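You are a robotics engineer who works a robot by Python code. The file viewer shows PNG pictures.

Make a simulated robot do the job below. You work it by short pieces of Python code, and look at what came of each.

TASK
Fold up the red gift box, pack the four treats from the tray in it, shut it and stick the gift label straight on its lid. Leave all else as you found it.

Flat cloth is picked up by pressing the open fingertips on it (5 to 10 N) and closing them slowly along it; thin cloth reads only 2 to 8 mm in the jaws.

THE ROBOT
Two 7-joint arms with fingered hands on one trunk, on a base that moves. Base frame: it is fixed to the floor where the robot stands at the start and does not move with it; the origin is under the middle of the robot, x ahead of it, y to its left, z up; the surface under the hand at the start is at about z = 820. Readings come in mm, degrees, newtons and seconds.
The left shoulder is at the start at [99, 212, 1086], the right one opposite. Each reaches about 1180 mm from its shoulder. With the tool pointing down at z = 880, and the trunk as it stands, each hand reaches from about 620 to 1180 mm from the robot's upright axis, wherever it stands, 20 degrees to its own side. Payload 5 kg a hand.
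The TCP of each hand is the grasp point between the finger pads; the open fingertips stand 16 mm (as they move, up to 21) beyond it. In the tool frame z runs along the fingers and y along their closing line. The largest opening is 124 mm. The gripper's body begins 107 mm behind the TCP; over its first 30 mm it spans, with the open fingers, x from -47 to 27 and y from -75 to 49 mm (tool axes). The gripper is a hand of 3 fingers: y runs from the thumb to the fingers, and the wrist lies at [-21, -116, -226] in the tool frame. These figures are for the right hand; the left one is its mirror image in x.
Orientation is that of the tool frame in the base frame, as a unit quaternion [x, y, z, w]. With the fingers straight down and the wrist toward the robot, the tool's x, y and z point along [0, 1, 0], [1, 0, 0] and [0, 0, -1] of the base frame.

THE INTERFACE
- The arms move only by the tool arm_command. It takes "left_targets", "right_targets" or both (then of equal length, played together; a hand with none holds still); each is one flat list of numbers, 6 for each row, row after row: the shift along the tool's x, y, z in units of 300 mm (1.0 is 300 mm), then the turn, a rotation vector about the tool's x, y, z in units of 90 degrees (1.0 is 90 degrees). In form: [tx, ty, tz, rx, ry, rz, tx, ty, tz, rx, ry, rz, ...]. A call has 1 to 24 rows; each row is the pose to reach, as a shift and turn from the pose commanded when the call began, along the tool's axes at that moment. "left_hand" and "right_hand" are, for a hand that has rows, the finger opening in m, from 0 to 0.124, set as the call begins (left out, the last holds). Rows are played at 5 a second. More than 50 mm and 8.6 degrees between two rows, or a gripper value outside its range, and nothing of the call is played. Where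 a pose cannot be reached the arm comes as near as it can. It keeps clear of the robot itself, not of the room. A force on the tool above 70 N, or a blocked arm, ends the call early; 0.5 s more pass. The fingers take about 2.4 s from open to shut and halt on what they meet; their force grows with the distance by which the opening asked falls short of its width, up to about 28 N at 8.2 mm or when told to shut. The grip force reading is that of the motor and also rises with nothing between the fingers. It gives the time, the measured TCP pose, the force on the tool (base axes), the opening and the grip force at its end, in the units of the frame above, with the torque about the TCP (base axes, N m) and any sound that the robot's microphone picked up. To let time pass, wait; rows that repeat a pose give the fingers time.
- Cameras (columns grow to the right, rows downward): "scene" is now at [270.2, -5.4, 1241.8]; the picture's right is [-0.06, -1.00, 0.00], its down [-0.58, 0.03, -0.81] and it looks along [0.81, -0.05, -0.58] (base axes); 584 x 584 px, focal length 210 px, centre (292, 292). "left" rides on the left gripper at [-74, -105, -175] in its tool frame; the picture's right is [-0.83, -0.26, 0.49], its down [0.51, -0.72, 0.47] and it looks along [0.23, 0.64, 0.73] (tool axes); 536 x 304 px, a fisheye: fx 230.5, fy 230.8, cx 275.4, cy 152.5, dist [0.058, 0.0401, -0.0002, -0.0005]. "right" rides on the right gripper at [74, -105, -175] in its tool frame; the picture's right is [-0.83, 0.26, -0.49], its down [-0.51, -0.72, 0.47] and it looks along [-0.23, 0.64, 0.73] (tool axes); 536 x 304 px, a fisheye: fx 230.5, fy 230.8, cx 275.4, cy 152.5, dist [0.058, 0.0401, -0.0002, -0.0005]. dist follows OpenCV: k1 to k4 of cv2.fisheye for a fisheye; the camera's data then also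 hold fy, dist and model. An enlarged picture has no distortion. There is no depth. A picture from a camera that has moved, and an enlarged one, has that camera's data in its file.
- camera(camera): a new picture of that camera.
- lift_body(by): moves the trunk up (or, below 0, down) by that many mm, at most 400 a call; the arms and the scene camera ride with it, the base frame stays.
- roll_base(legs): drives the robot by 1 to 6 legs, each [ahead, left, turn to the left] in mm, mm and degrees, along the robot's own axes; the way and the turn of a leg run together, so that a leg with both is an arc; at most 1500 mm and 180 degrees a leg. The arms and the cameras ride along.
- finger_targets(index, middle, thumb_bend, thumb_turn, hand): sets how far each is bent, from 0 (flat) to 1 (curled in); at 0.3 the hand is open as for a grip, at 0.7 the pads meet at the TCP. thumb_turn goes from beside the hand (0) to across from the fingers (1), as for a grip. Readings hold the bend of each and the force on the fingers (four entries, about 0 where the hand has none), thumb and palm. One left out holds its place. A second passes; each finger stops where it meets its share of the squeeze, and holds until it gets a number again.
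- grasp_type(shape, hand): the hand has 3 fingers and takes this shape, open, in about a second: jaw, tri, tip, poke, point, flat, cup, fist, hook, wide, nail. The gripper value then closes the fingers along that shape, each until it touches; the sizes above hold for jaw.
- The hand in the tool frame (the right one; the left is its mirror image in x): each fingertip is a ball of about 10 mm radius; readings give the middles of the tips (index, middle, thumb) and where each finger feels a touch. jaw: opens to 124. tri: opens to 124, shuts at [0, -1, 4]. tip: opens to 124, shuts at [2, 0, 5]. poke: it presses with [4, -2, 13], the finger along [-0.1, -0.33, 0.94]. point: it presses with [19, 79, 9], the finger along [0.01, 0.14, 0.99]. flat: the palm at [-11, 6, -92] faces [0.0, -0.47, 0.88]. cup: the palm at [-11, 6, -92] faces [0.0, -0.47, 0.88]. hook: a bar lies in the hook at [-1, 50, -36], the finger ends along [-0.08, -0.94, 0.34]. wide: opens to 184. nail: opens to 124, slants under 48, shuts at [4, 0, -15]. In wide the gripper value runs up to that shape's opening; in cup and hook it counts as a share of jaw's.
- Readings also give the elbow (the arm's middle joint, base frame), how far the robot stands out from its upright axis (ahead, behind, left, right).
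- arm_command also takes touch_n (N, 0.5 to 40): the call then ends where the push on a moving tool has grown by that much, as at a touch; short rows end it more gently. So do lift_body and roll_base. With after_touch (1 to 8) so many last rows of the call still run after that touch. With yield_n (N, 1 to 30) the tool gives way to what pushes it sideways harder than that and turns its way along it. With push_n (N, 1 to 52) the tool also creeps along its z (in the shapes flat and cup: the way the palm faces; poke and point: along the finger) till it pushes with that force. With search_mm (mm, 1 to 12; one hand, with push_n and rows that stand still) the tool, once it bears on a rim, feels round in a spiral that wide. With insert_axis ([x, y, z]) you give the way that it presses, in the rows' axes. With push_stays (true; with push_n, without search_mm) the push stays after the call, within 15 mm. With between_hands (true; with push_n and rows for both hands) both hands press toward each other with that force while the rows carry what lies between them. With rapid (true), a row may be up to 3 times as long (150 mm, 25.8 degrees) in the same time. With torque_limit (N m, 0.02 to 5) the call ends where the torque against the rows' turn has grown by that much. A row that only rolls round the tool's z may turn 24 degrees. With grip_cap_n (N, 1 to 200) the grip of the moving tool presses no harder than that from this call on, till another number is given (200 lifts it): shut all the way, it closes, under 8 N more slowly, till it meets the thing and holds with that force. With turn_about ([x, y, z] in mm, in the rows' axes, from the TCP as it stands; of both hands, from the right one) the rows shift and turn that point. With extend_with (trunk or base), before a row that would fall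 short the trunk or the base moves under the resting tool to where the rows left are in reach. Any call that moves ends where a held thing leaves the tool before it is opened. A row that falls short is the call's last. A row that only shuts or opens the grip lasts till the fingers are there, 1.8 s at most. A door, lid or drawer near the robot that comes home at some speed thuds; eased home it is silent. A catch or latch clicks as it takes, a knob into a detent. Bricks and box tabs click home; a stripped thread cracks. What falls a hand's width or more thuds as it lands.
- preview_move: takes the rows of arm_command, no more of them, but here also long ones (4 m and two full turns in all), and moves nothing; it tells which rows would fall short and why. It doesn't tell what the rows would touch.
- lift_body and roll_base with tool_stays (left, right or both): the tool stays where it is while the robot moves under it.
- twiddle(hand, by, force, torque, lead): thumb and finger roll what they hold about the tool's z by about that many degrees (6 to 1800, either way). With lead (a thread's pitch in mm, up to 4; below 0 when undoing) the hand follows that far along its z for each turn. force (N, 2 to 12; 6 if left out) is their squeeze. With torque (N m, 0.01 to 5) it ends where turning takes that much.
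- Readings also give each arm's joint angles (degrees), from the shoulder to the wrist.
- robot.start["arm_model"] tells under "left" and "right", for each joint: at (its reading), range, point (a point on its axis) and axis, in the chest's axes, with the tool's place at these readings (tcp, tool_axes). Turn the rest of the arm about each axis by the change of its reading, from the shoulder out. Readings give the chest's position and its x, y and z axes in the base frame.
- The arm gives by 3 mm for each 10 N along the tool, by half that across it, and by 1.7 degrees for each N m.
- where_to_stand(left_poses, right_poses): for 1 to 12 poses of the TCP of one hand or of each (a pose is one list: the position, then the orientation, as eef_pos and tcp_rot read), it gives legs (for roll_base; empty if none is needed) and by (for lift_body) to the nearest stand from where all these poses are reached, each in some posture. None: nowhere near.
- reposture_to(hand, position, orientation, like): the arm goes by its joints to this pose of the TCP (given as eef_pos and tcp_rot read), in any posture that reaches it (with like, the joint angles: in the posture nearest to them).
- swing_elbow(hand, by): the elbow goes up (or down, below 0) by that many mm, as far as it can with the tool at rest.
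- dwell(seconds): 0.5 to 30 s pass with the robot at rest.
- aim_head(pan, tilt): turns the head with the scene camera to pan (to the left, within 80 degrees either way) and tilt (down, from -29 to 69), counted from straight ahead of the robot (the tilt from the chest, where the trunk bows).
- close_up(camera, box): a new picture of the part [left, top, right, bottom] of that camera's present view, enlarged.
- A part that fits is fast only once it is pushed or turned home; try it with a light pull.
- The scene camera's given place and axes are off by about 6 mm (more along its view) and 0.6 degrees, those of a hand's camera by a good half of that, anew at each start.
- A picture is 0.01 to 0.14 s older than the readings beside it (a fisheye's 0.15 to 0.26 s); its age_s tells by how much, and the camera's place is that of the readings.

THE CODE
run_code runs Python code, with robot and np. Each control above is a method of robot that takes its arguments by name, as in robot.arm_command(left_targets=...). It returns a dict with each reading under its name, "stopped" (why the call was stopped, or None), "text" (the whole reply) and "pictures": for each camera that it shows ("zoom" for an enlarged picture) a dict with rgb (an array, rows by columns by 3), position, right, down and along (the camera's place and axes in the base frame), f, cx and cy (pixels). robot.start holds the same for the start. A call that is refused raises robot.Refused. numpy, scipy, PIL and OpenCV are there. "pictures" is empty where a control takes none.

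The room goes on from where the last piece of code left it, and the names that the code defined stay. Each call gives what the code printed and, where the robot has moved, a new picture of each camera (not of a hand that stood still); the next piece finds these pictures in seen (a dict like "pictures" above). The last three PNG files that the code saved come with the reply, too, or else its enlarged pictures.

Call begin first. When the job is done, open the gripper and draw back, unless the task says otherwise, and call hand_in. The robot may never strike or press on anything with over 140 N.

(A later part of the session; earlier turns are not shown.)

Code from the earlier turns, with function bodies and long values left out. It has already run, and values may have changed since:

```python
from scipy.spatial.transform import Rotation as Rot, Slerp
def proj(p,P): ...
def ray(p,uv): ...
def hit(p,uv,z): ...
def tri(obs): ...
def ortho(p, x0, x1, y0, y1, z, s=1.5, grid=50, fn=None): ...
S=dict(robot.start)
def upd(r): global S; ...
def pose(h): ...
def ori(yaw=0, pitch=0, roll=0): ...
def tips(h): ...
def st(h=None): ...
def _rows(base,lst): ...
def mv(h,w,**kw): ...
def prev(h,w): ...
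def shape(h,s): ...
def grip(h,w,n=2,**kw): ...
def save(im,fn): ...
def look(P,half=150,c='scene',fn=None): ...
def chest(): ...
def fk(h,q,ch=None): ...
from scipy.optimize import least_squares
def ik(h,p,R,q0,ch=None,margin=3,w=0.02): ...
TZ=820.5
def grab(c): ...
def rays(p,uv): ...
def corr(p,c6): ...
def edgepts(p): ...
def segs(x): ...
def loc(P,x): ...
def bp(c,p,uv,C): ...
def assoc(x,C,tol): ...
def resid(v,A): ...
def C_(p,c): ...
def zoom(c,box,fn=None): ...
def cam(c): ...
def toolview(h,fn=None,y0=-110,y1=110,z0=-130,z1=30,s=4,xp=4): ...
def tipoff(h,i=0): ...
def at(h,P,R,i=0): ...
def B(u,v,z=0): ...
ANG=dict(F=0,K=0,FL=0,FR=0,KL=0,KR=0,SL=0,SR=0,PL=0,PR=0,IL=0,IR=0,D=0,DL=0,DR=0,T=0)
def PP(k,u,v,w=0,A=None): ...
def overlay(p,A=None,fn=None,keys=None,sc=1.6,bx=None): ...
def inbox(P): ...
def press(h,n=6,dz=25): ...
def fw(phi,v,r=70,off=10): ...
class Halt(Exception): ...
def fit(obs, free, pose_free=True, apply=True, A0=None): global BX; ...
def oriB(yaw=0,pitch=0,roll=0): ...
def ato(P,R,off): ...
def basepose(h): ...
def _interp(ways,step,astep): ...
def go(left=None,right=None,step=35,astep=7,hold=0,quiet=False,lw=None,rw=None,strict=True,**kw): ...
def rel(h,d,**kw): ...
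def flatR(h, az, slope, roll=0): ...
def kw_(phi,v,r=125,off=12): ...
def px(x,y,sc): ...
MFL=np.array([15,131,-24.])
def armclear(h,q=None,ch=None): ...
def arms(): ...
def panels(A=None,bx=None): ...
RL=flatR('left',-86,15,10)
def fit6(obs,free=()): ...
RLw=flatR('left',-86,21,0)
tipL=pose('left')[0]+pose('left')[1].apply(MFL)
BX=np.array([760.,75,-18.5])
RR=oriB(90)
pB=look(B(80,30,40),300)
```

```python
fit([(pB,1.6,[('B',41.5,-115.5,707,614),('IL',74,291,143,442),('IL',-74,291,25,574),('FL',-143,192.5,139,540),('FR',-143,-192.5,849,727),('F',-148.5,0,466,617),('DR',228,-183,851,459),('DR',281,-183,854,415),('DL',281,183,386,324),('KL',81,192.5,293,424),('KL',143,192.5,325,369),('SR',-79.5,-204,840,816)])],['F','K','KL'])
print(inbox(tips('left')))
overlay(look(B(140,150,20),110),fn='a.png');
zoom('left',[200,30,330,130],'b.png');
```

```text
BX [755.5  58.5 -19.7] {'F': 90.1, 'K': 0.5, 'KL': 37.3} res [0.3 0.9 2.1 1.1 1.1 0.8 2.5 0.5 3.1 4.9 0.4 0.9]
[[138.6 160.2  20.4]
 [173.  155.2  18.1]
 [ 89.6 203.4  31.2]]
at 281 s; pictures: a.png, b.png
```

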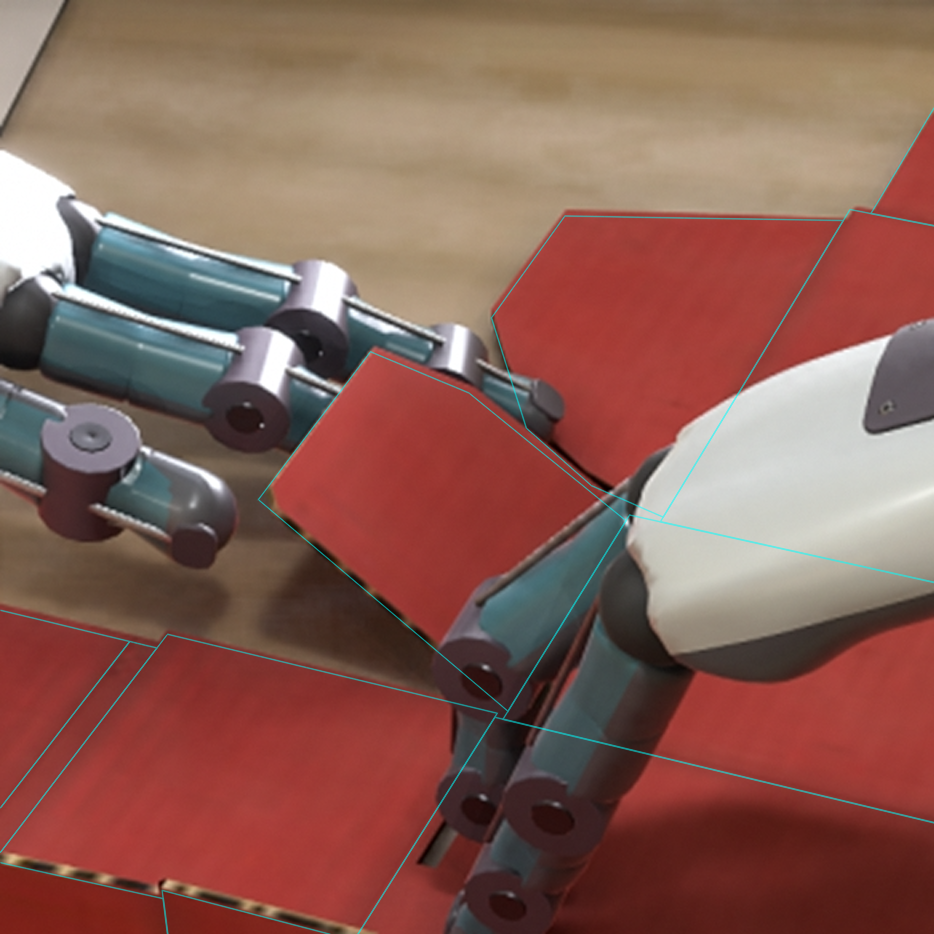

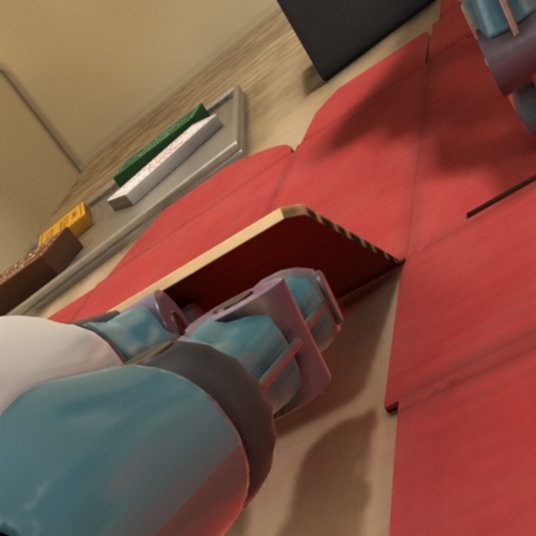

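```python
RLw=basepose('left')[1]
rel('left',(-5,70,20),step=12,quiet=True)
go(left=[ato([880,300,TZ+150],flatR('left',-60,15,0),MFL)],right=[(pose('right')[0]+[0,0,130],RR)],quiet=True)
pB=look(B(60,0,20),330);overlay(pB,{'KL':12},fn='a.png')
print(S['left_joint angles'])
for rl in (45,90,135,180):
    go(left=[ato([880,300,TZ+150],flatR('left',-60,15,rl),MFL)],quiet=True,astep=8);print(rl,S['left_joint angles'])
r=upd(robot.finger_targets(index=0.15,middle=0.15,hand='left'));print(S['left_fingertips'],S['left_bend']);arms()
look(tips('left')[1]+[0,100,0],170,fn='b.png');
```

```text
OFF right 9.0 1.7
[78.5, 36.8, -17.7, 72.1, 98.7, -90.2, -64.9]
45 [78.4, 38.0, -19.7, 71.6, 108.4, -96.8, -21.8]
90 [78.1, 38.0, -19.7, 71.4, 120.2, -96.8, 22.1]
135 [77.1, 39.9, -21.5, 73.0, 130.8, -87.0, 65.7]
180 [78.2, 43.1, -26.6, 74.4, 136.0, -73.0, 106.9]
[[-12.6, 99.8, -10.7], [15.3, 103.6, -4.0], [-50.8, 68.9, -57.9]] [0.14, 0.15, 0.73, 0.06]
left q [78.2, 43.1, -26.6, 74.5, 135.9, -72.9, 106.8] elbow [390.7, 635.9, 939.8] clear table/disp (107, 788)
right q [108.7, 38.9, -69.3, 97.8, 91.2, -69.2, -15.7] elbow [492.9, -377.9, 1087.1] clear table/disp (201, 171)
at 294 s; pictures: scene, right, left, a.png, b.png
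```

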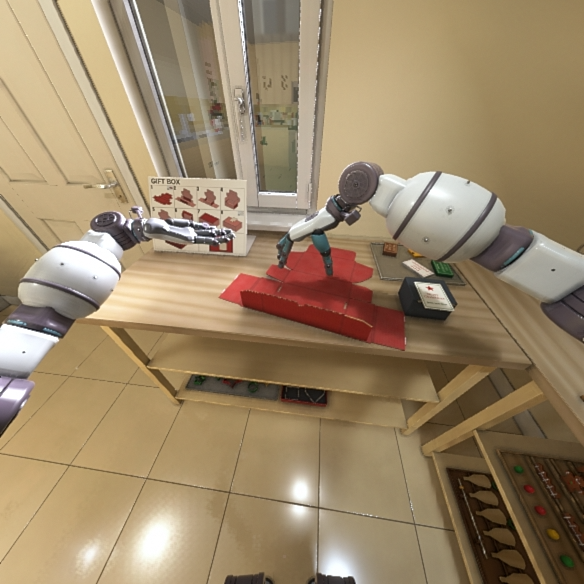

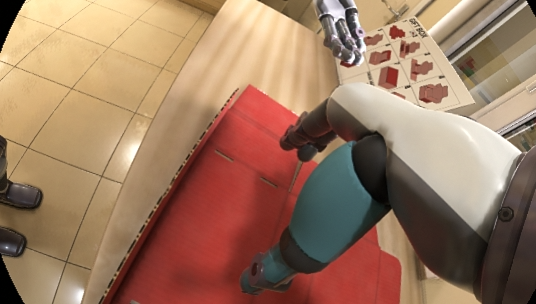

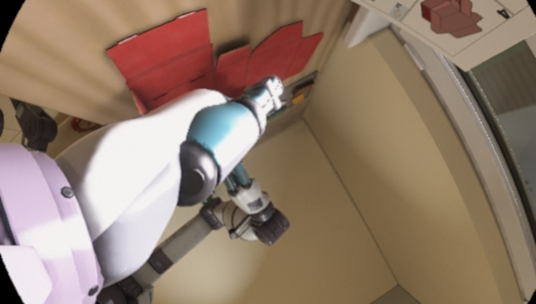

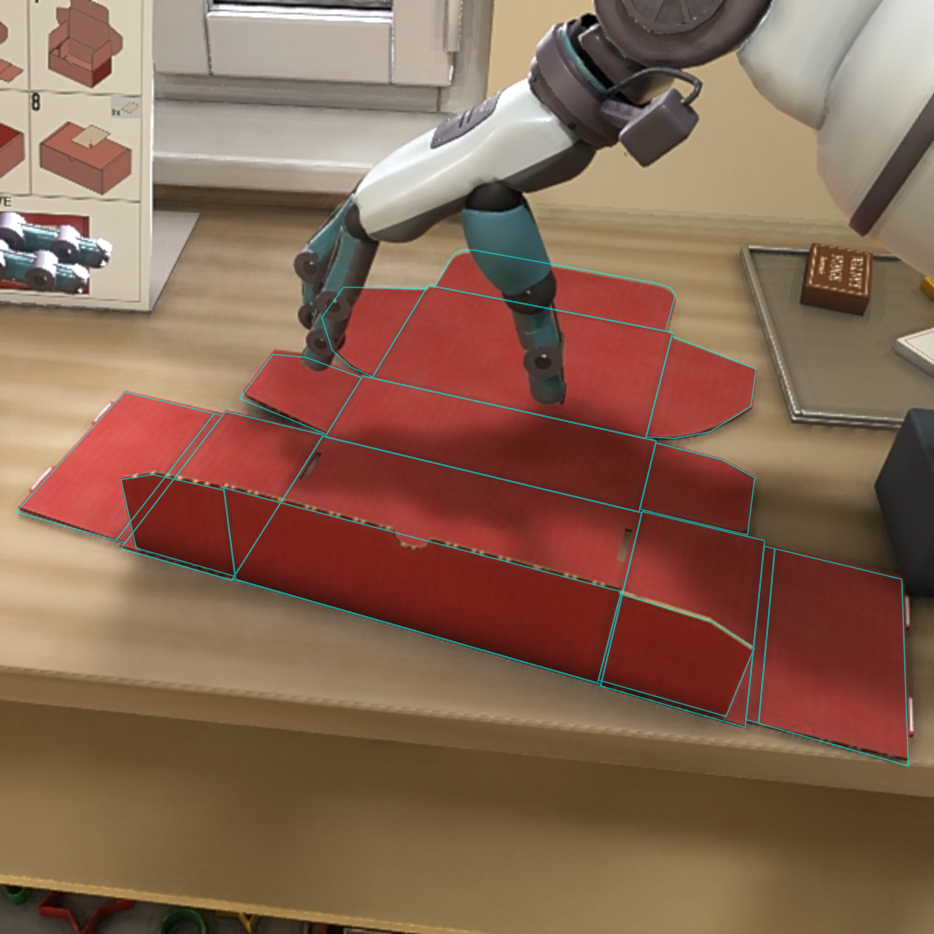

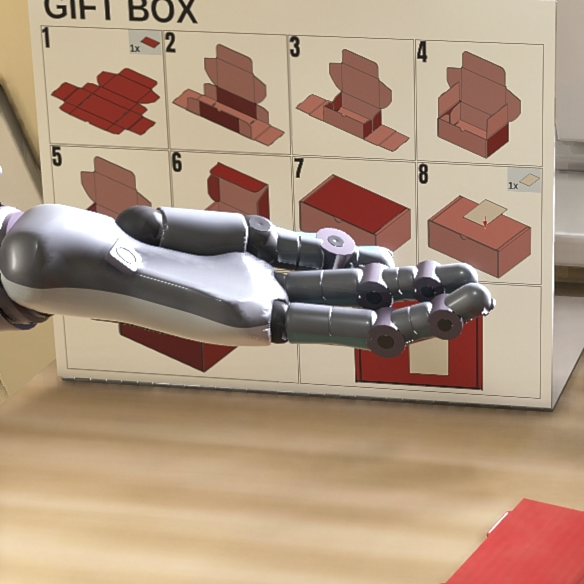

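```python
ANG['KL']=14
RR=oriB(0)
go(right=[(B(-80,0,150),RR)],rw=60,quiet=True)
go(right=[(B(-80,0,50),RR)],step=20,hold=2);arms()
r=grip('right',0,n=6,grip_cap_n=22);st('right')
go(right=[(B(-80,0,58),RR)],step=4,quiet=True)
BX=np.array([745.,100,-2]);RR=oriB(0)
go(right=[(B(-80,0,58),RR)],step=4,astep=1.2,hold=2)
pB=look(B(60,0,20),330);overlay(pB,fn='a.png');
```

```text
right pos [679.9  85.1 869.5] z [-0.0, -0.0, -1.0] y [0.94, -0.34, -0.0] F [0.6, 0.0, -0.6] w 60.1 ff [0.0, 0.0, 0.0, 0.0, 0.1, 0.0]
left q [78.4, 43.6, -27.5, 74.4, 136.8, -72.6, 106.3] elbow [388.9, 638.0, 944.0] clear table/disp (110, 790)
right q [113.4, 33.5, -90.5, 122.6, 45.9, -101.1, 105.8] elbow [524.3, -337.0, 1105.5] clear table/disp (204, 184)
right pos [679.9  85.1 869.8] z [-0.0, -0.0, -1.0] y [0.94, -0.34, -0.0] F [0.6, 0.2, 0.2] w 0.0 ff [12.7, 6.7, 0.1, 0.1, 18.9, 0.0]
right pos [663.7 104.  878. ] z [-0.0, 0.0, -1.0] y [1.0, -0.03, -0.0] F [0.9, -0.4, 0.1] w 0.0 ff [13.6, 5.6, 0.0, 0.0, 19.0, 0.0]
at 309 s; pictures: scene, right, a.png
```

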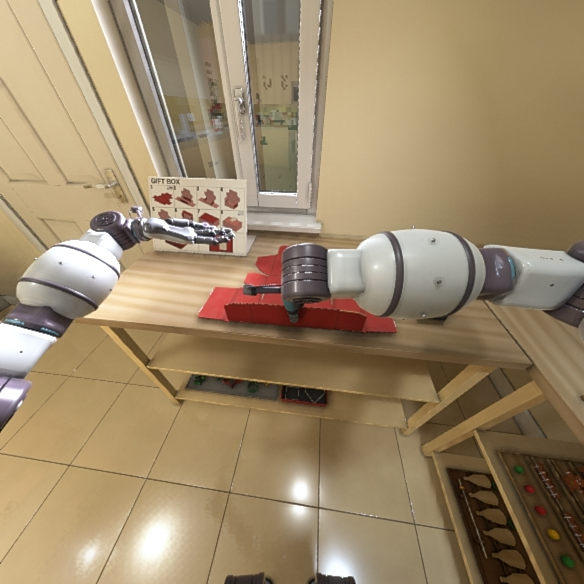

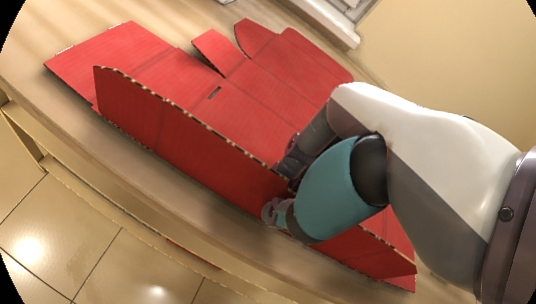

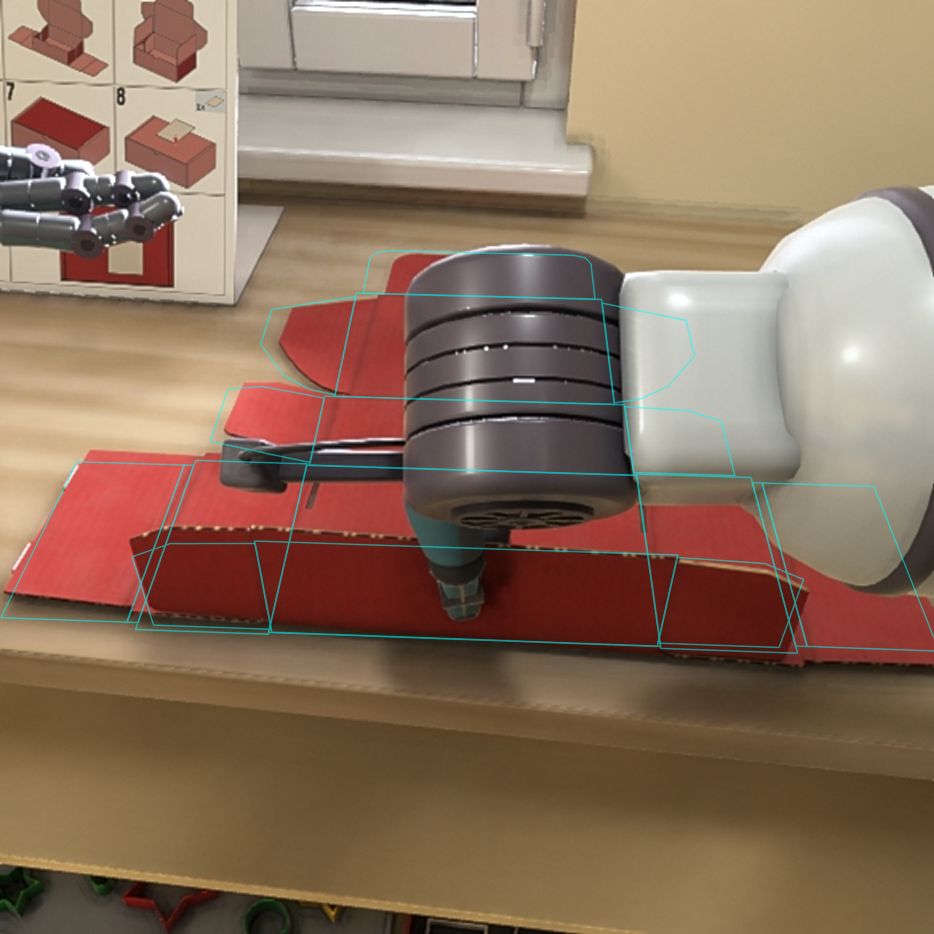

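```python
Pg,RR=basepose('right')
BX=np.array([743.,96,-5])
go(right=[(Pg+[3,0,60],RR),(Pg+[14,-1,125],RR),(Pg+[32,-3,180],RR)],step=12,hold=1);arms()
ML=np.array([15.3,103.6,-4.0])
RL=flatR('left',-82,15,180)
go(left=[ato(B(135,235,110),RL,ML),ato(B(135,235,52),RL,ML)],step=20,hold=1);arms()
print(inbox(tips('left')))
pL=zoom('left',[130,0,400,200],'a.png')
pR=zoom('right',[60,0,330,170],'b.png')
```

```text
right pos [ 695.6  101.  1055.8] z [-0.0, -0.0, -1.0] y [1.0, -0.03, -0.0] F [-0.6, -0.3, -0.7] w 0.0 ff [14.2, 5.9, 0.1, 0.0, 19.9, 0.0]
left q [78.8, 43.6, -27.4, 74.8, 136.7, -72.5, 106.9] elbow [390.7, 642.0, 937.8] clear table/disp (106, 788)
right q [128.3, 35.1, -80.7, 120.3, 63.8, -96.0, 83.6] elbow [519.0, -349.7, 1211.2] clear table/disp (319, 280)
left pos [911.8 380.4 961.4] z [0.04, -0.79, 0.61] y [0.04, -0.6, -0.8] F [-0.1, 0.4, -0.3] w 53.2 ff [0.0, 0.1, 0.0, 0.0, 0.0, 0.1]
left q [82.0, 35.5, -30.9, 51.2, 135.9, -88.8, 91.6] elbow [433.4, 585.0, 926.2] clear table/disp (19, 774)
right q [128.3, 35.1, -80.7, 120.3, 63.9, -95.9, 83.6] elbow [523.5, -348.3, 1213.8] clear table/disp (319, 280)
[[163.7 248.8  58.9]
 [137.7 237.1  55.9]
 [193.4 309.7  51.2]]
at 315 s; pictures: scene, right, left, a.png, b.png
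```

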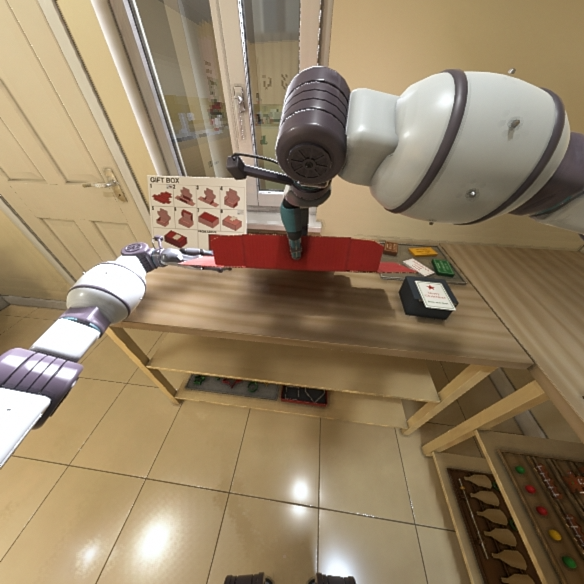

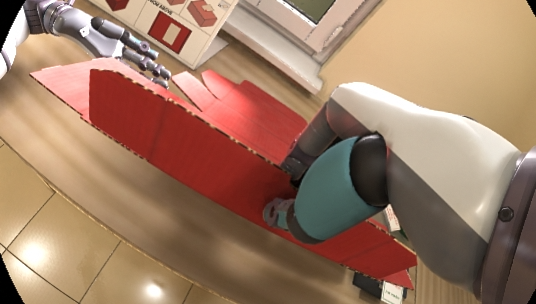

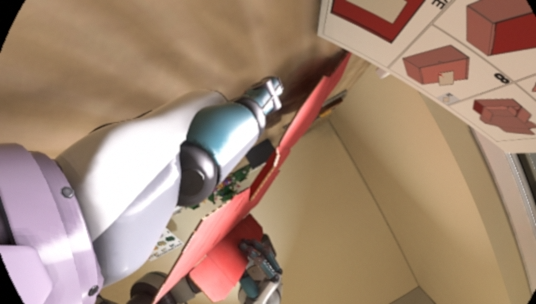

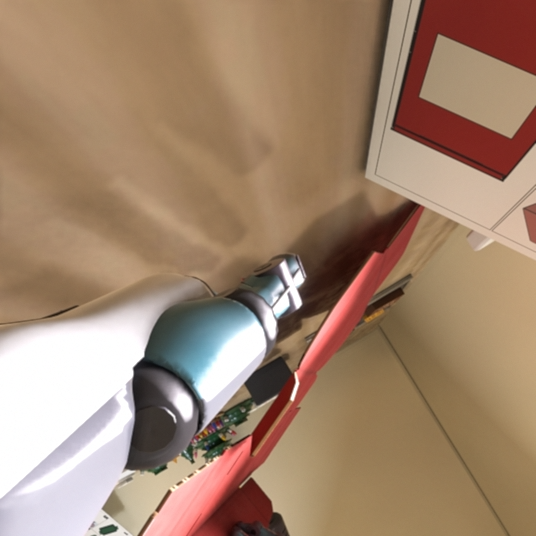

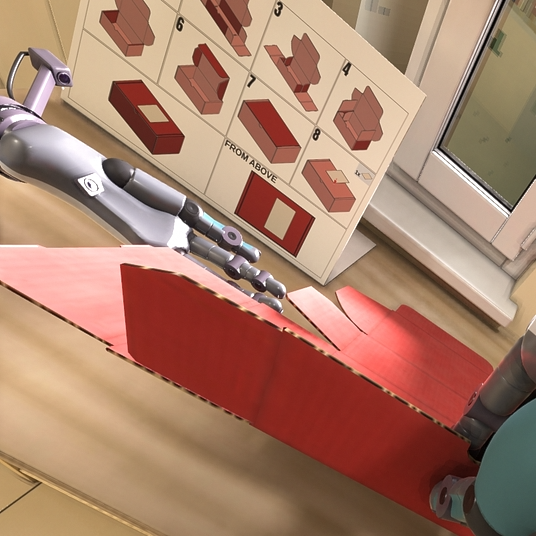

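```python
for nm,a,c in (('dust near',(372,252),(336,291)),('ear corner',(296,373),(311,286))):
    X,res=tri([(pL,a),(pR,c)]);print(nm,inbox(X),res)
r=upd(robot.swing_elbow(hand='left',by=90));print(r['stopped']);arms()
go(left=[ato(B(135,150,52),RL,ML)],step=12,hold=1);arms()
pL=zoom('left',[200,30,350,150],'a.png')
```

```text
dust near [260.5 209.8  36.6] [7.8 7.8]
ear corner [165.4 209.5  94.6] [1.5 1.5]
None
left q [93.1, 43.5, -63.6, 51.4, 161.8, -82.2, 81.0] elbow [436.9, 628.6, 997.0] clear table/disp (41, 794)
right q [128.4, 35.1, -80.6, 120.3, 63.9, -95.9, 83.6] elbow [518.8, -346.1, 1211.7] clear table/disp (319, 280)
left pos [902.1 290.4 958.4] z [0.04, -0.8, 0.6] y [0.03, -0.6, -0.8] F [0.8, 0.0, -1.1] w 53.2 ff [0.0, 0.0, 0.0, 0.0, 0.1, 0.1]
left q [84.8, 39.1, -49.1, 61.2, 148.9, -75.1, 88.7] elbow [431.4, 600.7, 944.9] clear table/disp (23, 725)
right q [128.4, 35.1, -80.7, 120.3, 63.9, -96.0, 83.6] elbow [518.8, -346.1, 1211.7] clear table/disp (319, 280)
at 318 s; pictures: scene, left, a.png
```

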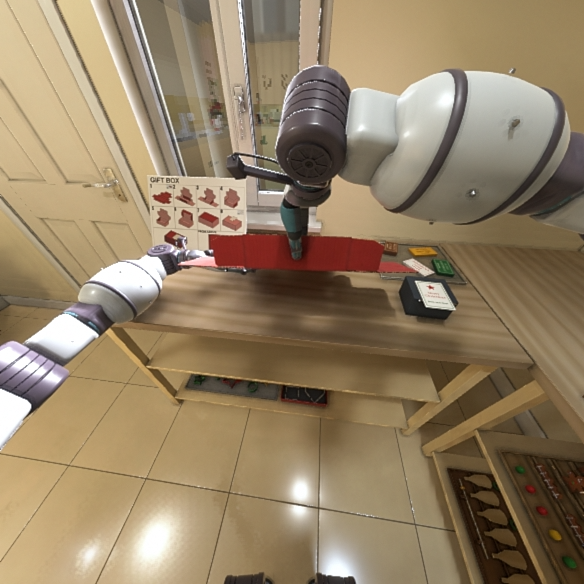

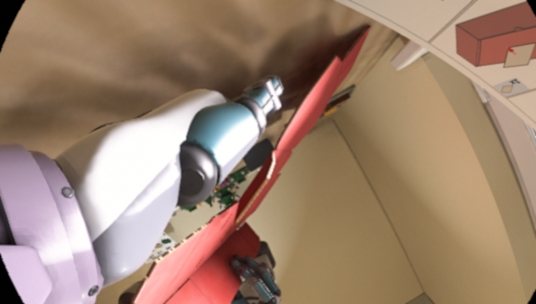

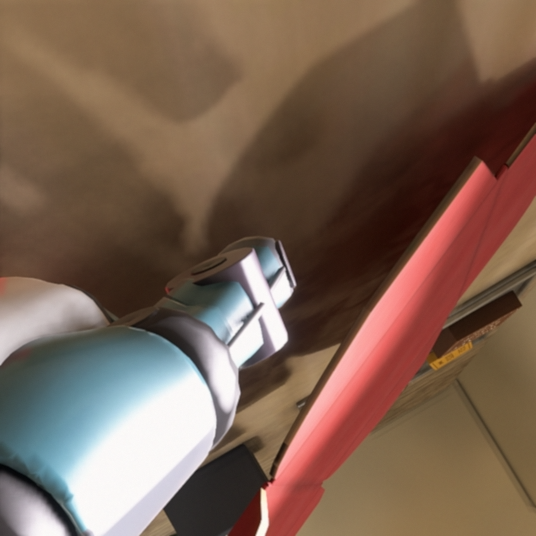

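```python
RL=flatR('left',-86,8,170)
go(left=[ato(B(138,95,62),flatR('left',-83,14,180),ML),ato(B(160,55,100),RL,ML),ato(B(175,45,104),RL,ML)],step=8,hold=1);arms()
print(inbox(tips('left')))
go(right=[(Pg+[24,-1,125],RR),(Pg+[18,0,60],RR),(Pg+[16,0,-3],RR)],step=10,hold=2);st('left');arms()
pR=zoom('right',[60,0,330,170],'b.png')
```

```text
left pos [ 926.7  195.1 1003. ] z [-0.15, -0.71, 0.69] y [0.1, -0.7, -0.7] F [-0.7, 0.3, -0.3] w 53.0 ff [0.0, 0.0, 0.1, 0.1, 0.7, 0.0]
left q [87.3, 24.4, -39.9, 51.1, 142.0, -82.1, 81.6] elbow [487.8, 497.7, 932.6] clear table/disp (25, 620)
right q [128.3, 35.1, -80.7, 120.4, 63.7, -96.0, 83.9] elbow [517.9, -346.7, 1212.3] clear table/disp (318, 279)
[[202.7  54.7 110.7]
 [176.5  45.3 104.1]
 [240.1 111.2 102.8]]
right pos [679.8 103.3 876. ] z [0.0, -0.01, -1.0] y [1.0, -0.03, 0.0] F [0.2, -0.7, 2.4] w 0.0 ff [9.4, 10.3, 0.1, 0.1, 19.1, 0.1]
left pos [ 927.8  196.5 1002.4] z [-0.15, -0.71, 0.69] y [0.1, -0.7, -0.7] F [-0.2, 0.3, -0.3] w 52.5 ff [0.1, 0.1, 0.0, 0.0, 0.5, 0.0]
left q [87.3, 24.5, -39.8, 51.1, 142.0, -82.1, 81.5] elbow [487.8, 497.7, 932.6] clear table/disp (25, 621)
right q [116.0, 35.8, -91.7, 124.2, 45.7, -89.4, 91.0] elbow [516.9, -356.3, 1118.6] clear table/disp (209, 190)
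at 327 s; pictures: scene, right, left, b.png
```

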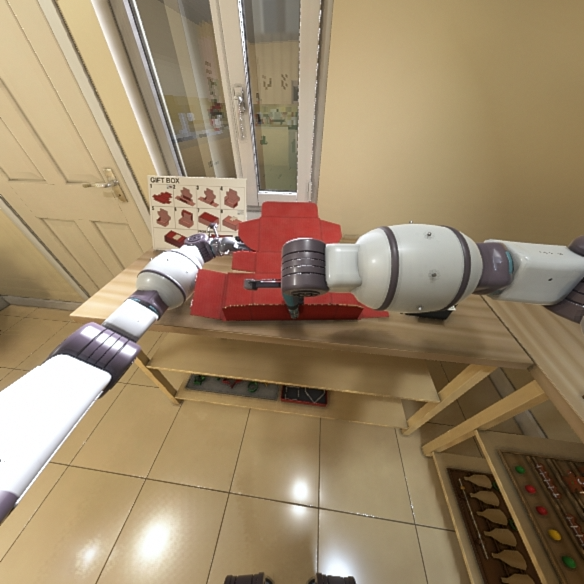

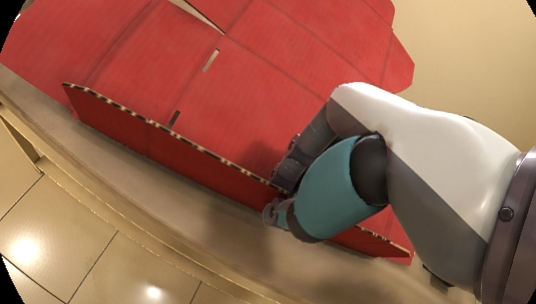

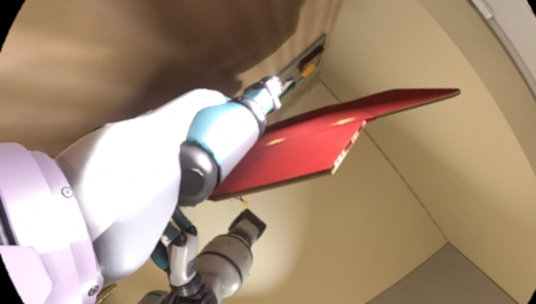

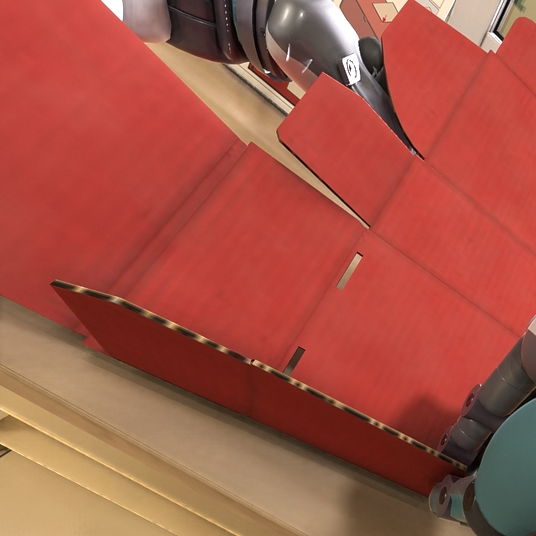

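```python
r=upd(robot.finger_targets(index=0.27,middle=0.3,hand='left'));print(S['left_fingertips'],S['left_finger forces'],inbox(tips('left')))
BX=np.array([759.,95,-5]);RR=oriB(0)
grip('right',50,n=2)
go(right=[(B(-84,35,62),RR)],rw=110,step=8,hold=3,quiet=True)
print(inbox(tips('right')));st('left')
pR=zoom('right',[60,0,330,170],'b.png')
go(right=[(B(-84,35,24),RR)],step=4,hold=1)
press('right',18,15);st('left');print(inbox(tips('left')))
pB=look(B(60,20,80),300);overlay(pB,{'K':58},fn='a.png');
```

```text
[[-8.4, 70.0, 4.4], [15.9, 74.9, 6.8], [-50.8, 68.9, -57.9]] [0.1, 1.2, 0.1, 0.0, 0.1, 0.1] [[194.4  65.  137.3]
 [171.1  58.8 131.2]
 [241.3 112.8 102.6]]
[[ -21.7   42.4   57.6]
 [ -22.5   18.9   57.3]
 [-152.3   35.3   59.3]]
left pos [ 927.8  196.3 1002.6] z [-0.15, -0.71, 0.69] y [0.1, -0.7, -0.71] F [0.0, -0.1, -1.0] w 58.6 ff [0.1, 1.0, 0.1, 0.0, 0.0, 0.1]
right pos [678.5 136.9 847.6] z [0.01, -0.0, -1.0] y [1.0, -0.09, 0.01] F [-1.2, 0.1, 5.6] w 110.5 ff [0.1, 5.7, 0.1, 0.0, 0.1, 0.0]
right pos [679.8 135.9 835.2] z [0.03, -0.01, -1.0] y [1.0, -0.09, 0.03] F [-3.4, -0.2, 14.5] w 108.1 ff [0.0, 14.9, 0.1, 0.0, 0.0, 0.0]
tip in box frame [-18.2  41.1  12. ]
left pos [ 926.3  196.6 1002.1] z [-0.15, -0.72, 0.68] y [0.11, -0.7, -0.71] F [1.0, -0.2, -2.5] w 58.6 ff [0.0, 1.8, 0.0, 0.0, 0.0, 0.1]
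[[179.8  63.7 132.1]
 [155.9  58.7 127.9]
 [224.1 113.2 102.3]]
at 338 s; pictures: scene, right, left, b.png, a.png
```

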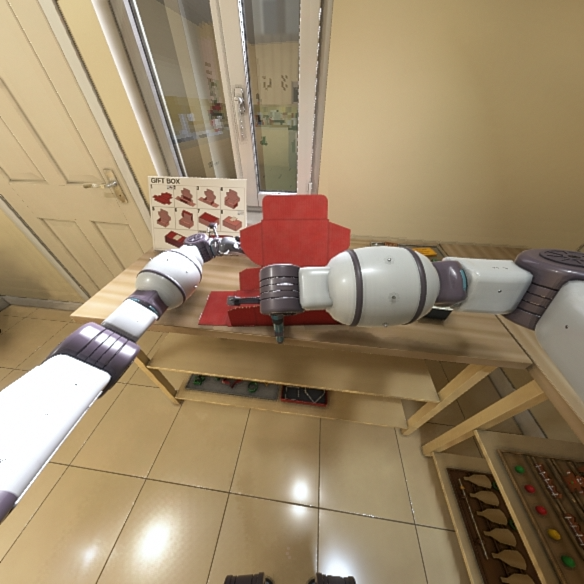

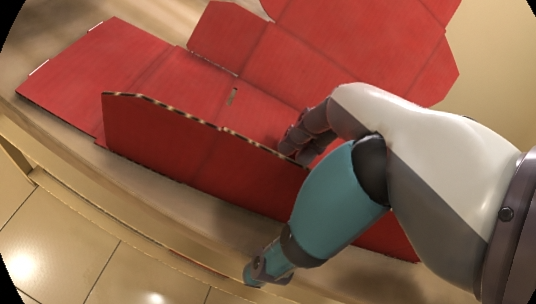

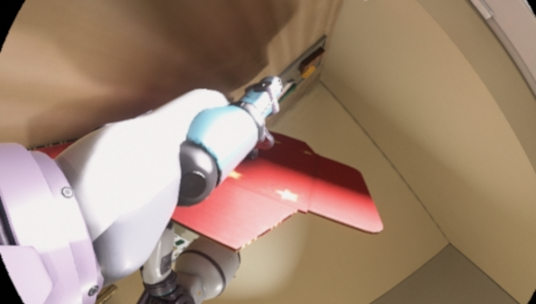

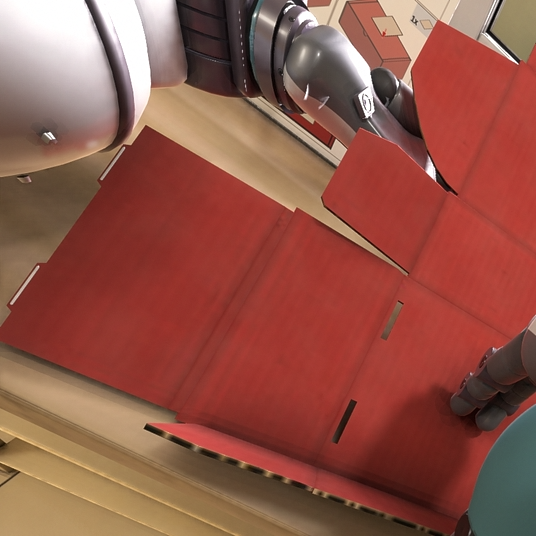

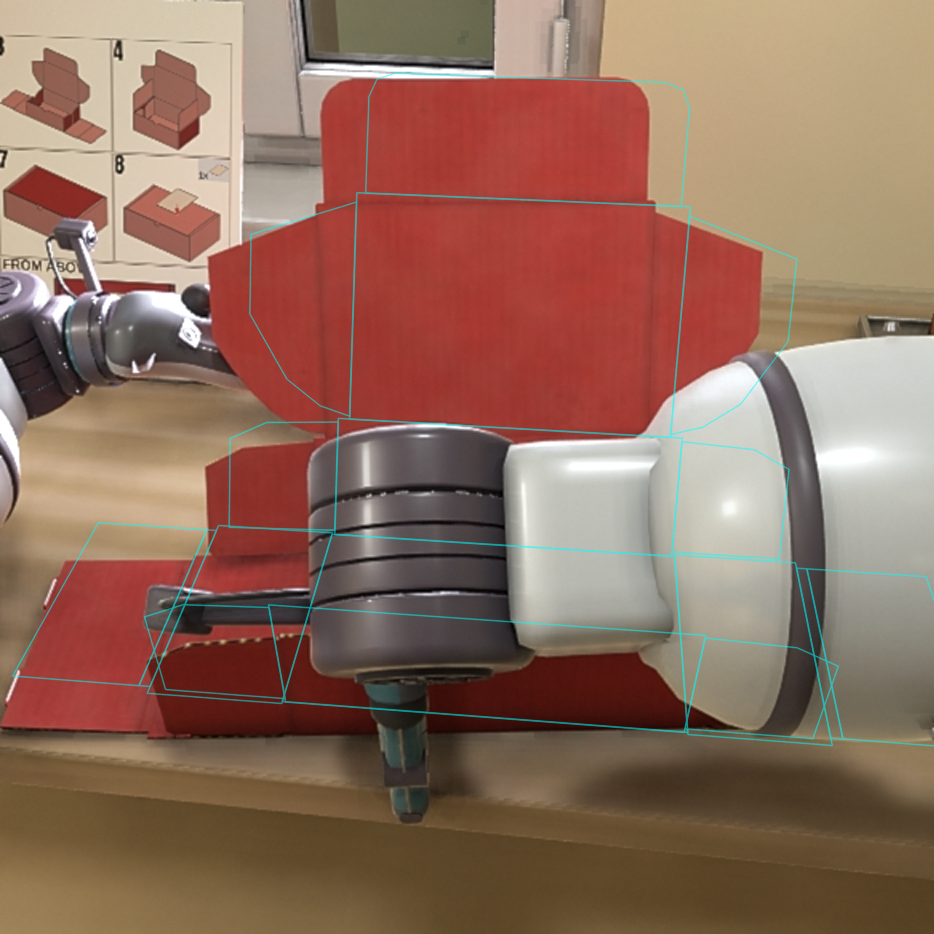

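```python
pR=zoom('right',[60,0,330,170],'b.png')
fit([(pB,1.6,[('IL',74,291,65,561),('IL',-74,291,1,729),('SL',-79.5,204,149,738),('DL',281,183,209,256),('DR',281,-183,761,252),('DR',228,-183,758,332),('D',311,111,316,205),('D',311,-111,655,201),('KL',143,192.5,206,468),('K',160,113,322,436),('T',387,0,485,78)])],['K','D','KL','T'],A0={'K':55})
overlay(pB,fn='a.png');overlay(pR,fn='b.png');print(inbox(tips('left')),inbox(tips('right')))
```

```text
BX [749.3  94.9   1.7] {'K': 58.3, 'D': 0.1, 'KL': 25.3, 'T': 5.1} res [1.1 1.4 1.2 1.6 1.6 0.5 0.3 1.3 0.3 0.8 0.4]
[[195.8  42.  132.1]
 [171.5  39.8 127.9]
 [245.5  86.  102.3]] [[  -3.5   42.8   12. ]
 [  -6.9   20.4   13.5]
 [-134.5   51.7    9.4]]
at 338 s; pictures: a.png, b.png
```

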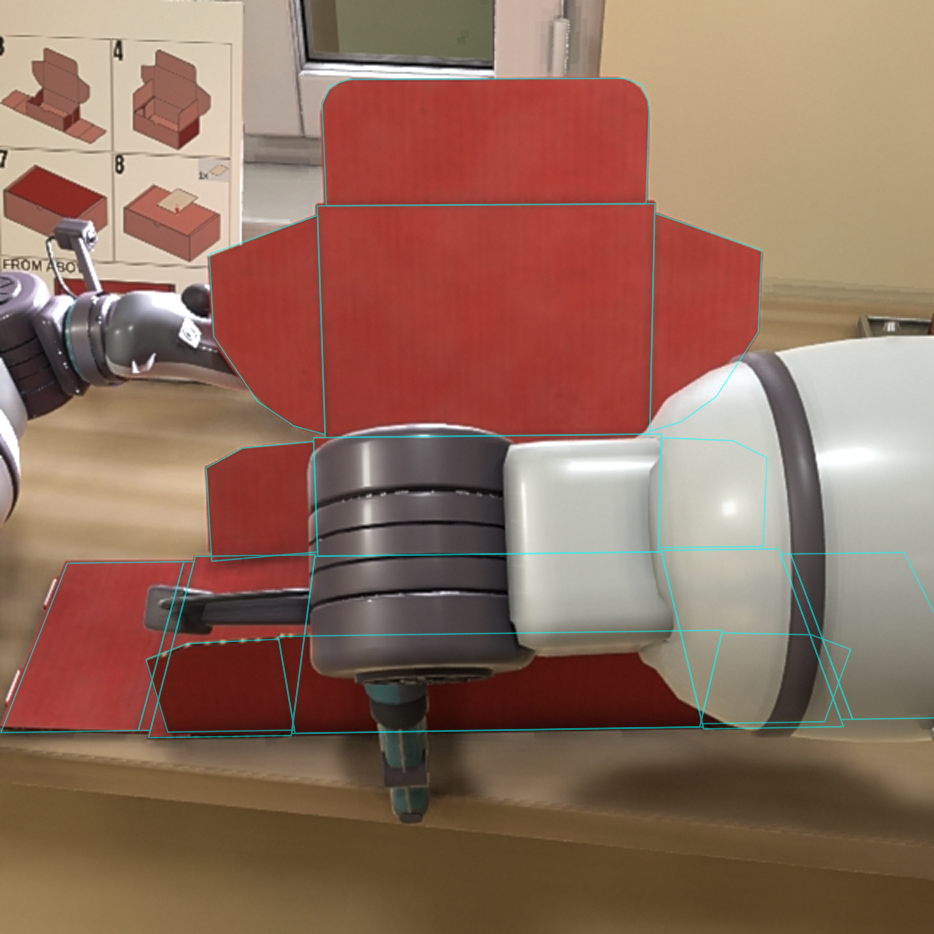

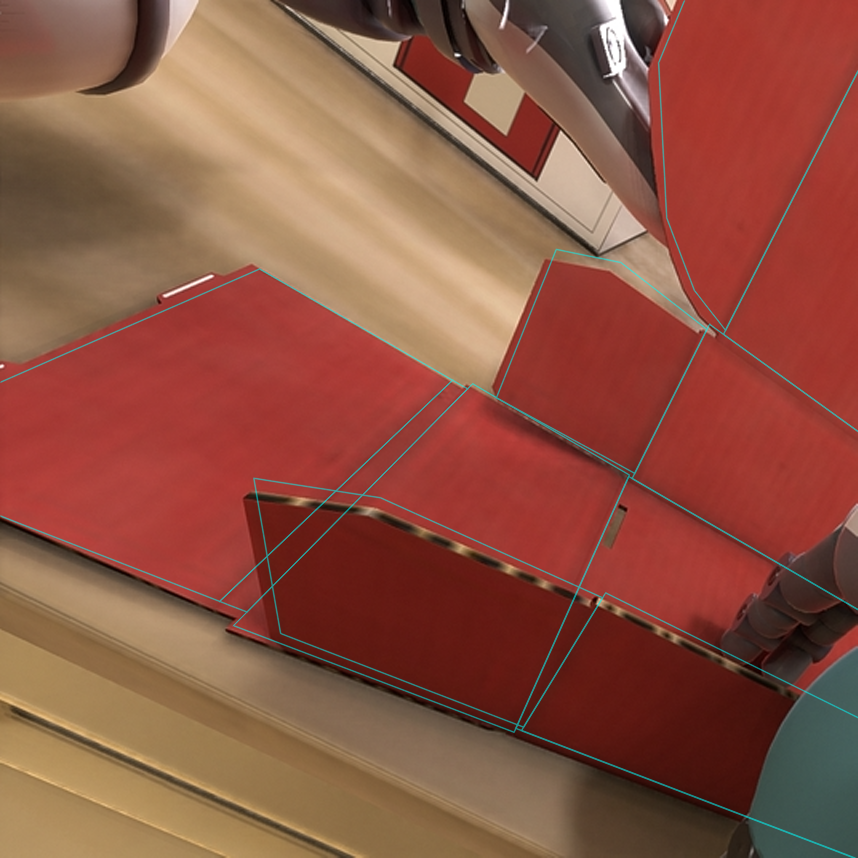

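```python
ANG['KL']=14;ANG['T']=0;ANG['D']=0
ML=np.array([15.9,74.9,6.8])
def kpose(K,r,off=13,roll=None,v=38,sl=11): return ato(kw_(K,v,r,off),flatR('left',-90,sl,180-K if roll is None else roll),ML)
go(left=[kpose(62,145,roll=150),kpose(72,128,roll=125),kpose(85,116),kpose(102,112)],step=7,astep=4,hold=3);arms();st('right')
print(inbox(tips('left')))
pB=look(B(60,20,100),260);overlay(pB,{'K':100,'D':8},fn='a.png');
pL=zoom('left',[180,20,480,260]);overlay(pL,{'K':100,'D':8},fn='b.png');
```

```text
left pos [772.1 195.7 955.2] z [-0.75, -0.6, -0.28] y [0.63, -0.78, -0.02] F [3.1, 0.4, 1.2] w 57.0 ff [0.0, 2.9, 0.1, 0.0, 0.0, 0.0]
left q [82.4, 29.7, -34.9, 71.4, 121.7, -87.8, 6.2] elbow [453.9, 542.7, 911.3] clear table/disp (61, 625)
right q [111.9, 30.5, -93.5, 121.6, 39.0, -92.6, 97.1] elbow [530.3, -313.8, 1084.1] clear table/disp (172, 162)
right pos [678.9 136.5 836.1] z [0.04, -0.01, -1.0] y [0.99, -0.09, 0.04] F [-6.3, -0.2, 16.5] w 109.8 ff [0.0, 17.7, 0.1, 0.0, 0.0, 0.0]
[[ 72.9  34.4 142.1]
 [ 71.9  38.8 118. ]
 [101.2  69.5 198.5]]
at 345 s; pictures: scene, left, a.png, b.png
```

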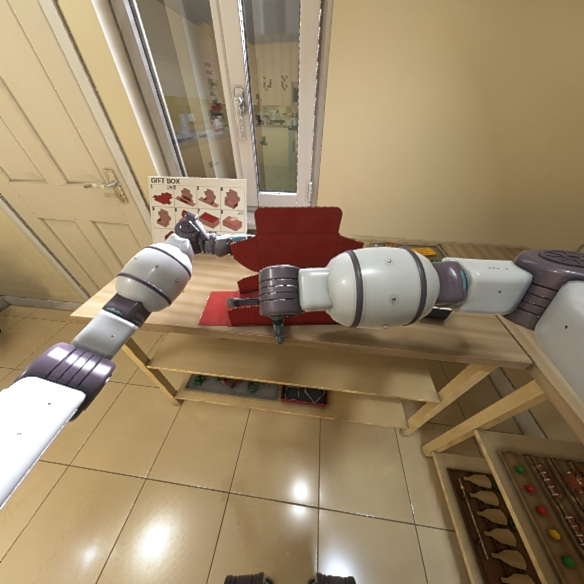

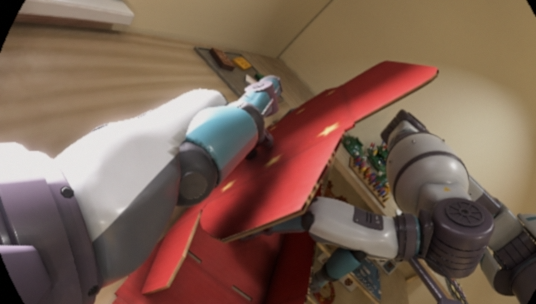

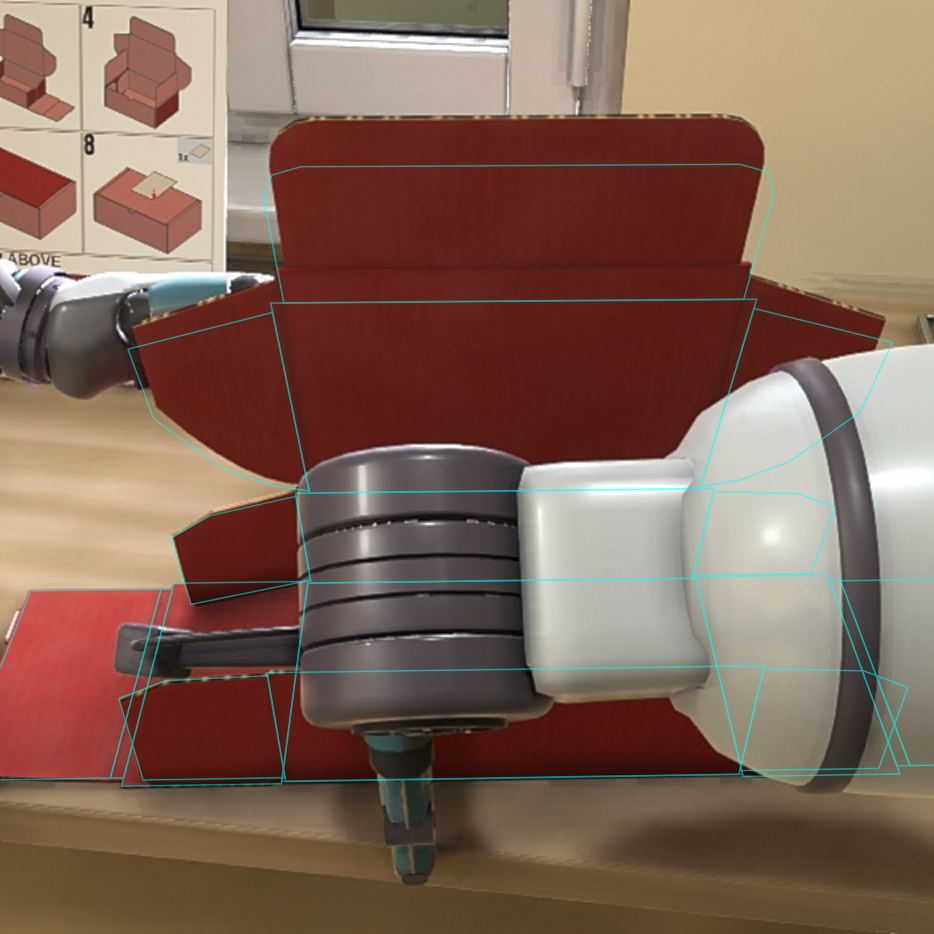

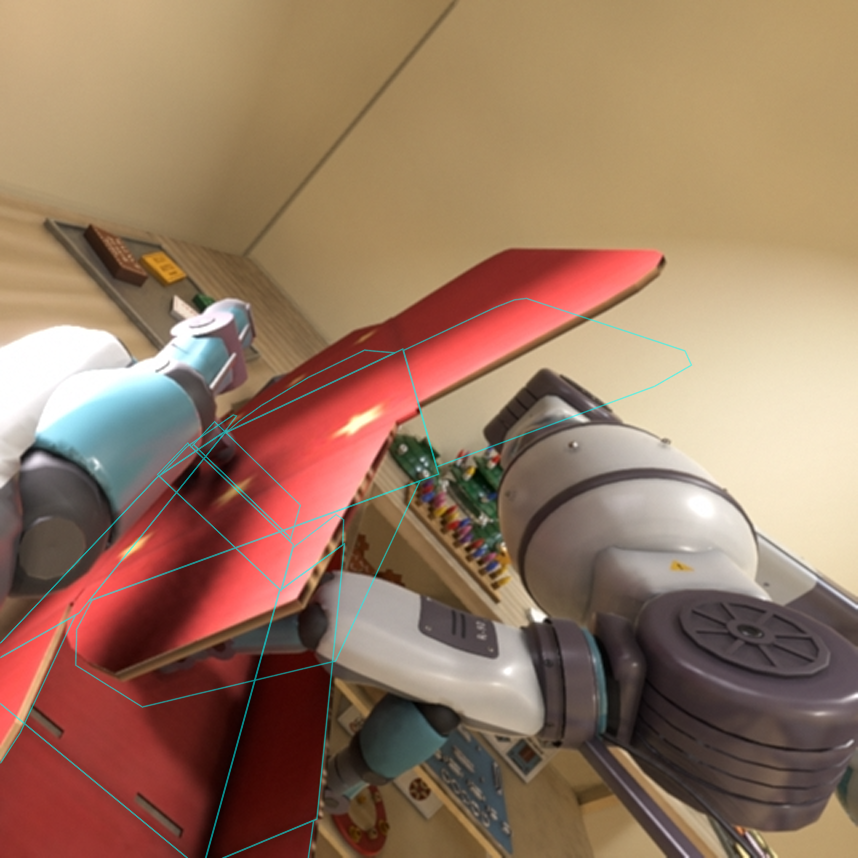

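```python
go(left=[kpose(112,110),kpose(120,108),kpose(126,108)],step=5,astep=3,hold=4);st('right')
print(inbox(tips('left')),S.get('left_mean force'))
pL=zoom('left',[180,20,480,260]);overlay(pL,{'K':125,'D':1},fn='a.png');
go(left=[kpose(112,112),kpose(98,114),kpose(84,116,20)],step=6,astep=4,hold=4);st('right')
pB=look(B(60,20,100),260);overlay(pB,{'K':90},fn='b.png');
pL=zoom('left',[180,20,480,260]);overlay(pL,{'K':90},fn='c.png');
```

```text
left pos [731.3 196.7 922.6] z [-0.61, -0.55, -0.57] y [0.53, -0.82, 0.22] F [2.2, 0.0, 6.4] w 58.2 ff [0.1, 6.0, 0.1, 0.1, 0.0, 0.1]
right pos [678.9 136.  839.8] z [0.04, -0.01, -1.0] y [0.99, -0.09, 0.04] F [-6.5, -0.1, 19.1] w 109.2 ff [0.0, 18.3, 0.0, 0.0, 0.1, 0.0]
[[ 16.5  36.7 125.1]
 [ 30.6  34.6 106.8]
 [ 25.8  67.8 190.6]] [2.41, 0.0, 6.54]
left pos [819.7 193.8 967. ] z [-0.76, -0.64, -0.04] y [0.64, -0.74, -0.21] F [0.4, 0.1, -0.1] w 58.3 ff [0.0, 0.2, 0.0, 0.0, 0.0, 0.0]
right pos [678.4 135.9 835.3] z [0.04, -0.01, -1.0] y [1.0, -0.09, 0.04] F [-5.2, 0.2, 16.7] w 108.5 ff [0.0, 16.5, 0.0, 0.0, 0.0, 0.0]
at 354 s; pictures: scene, left, a.png, b.png, c.png
```

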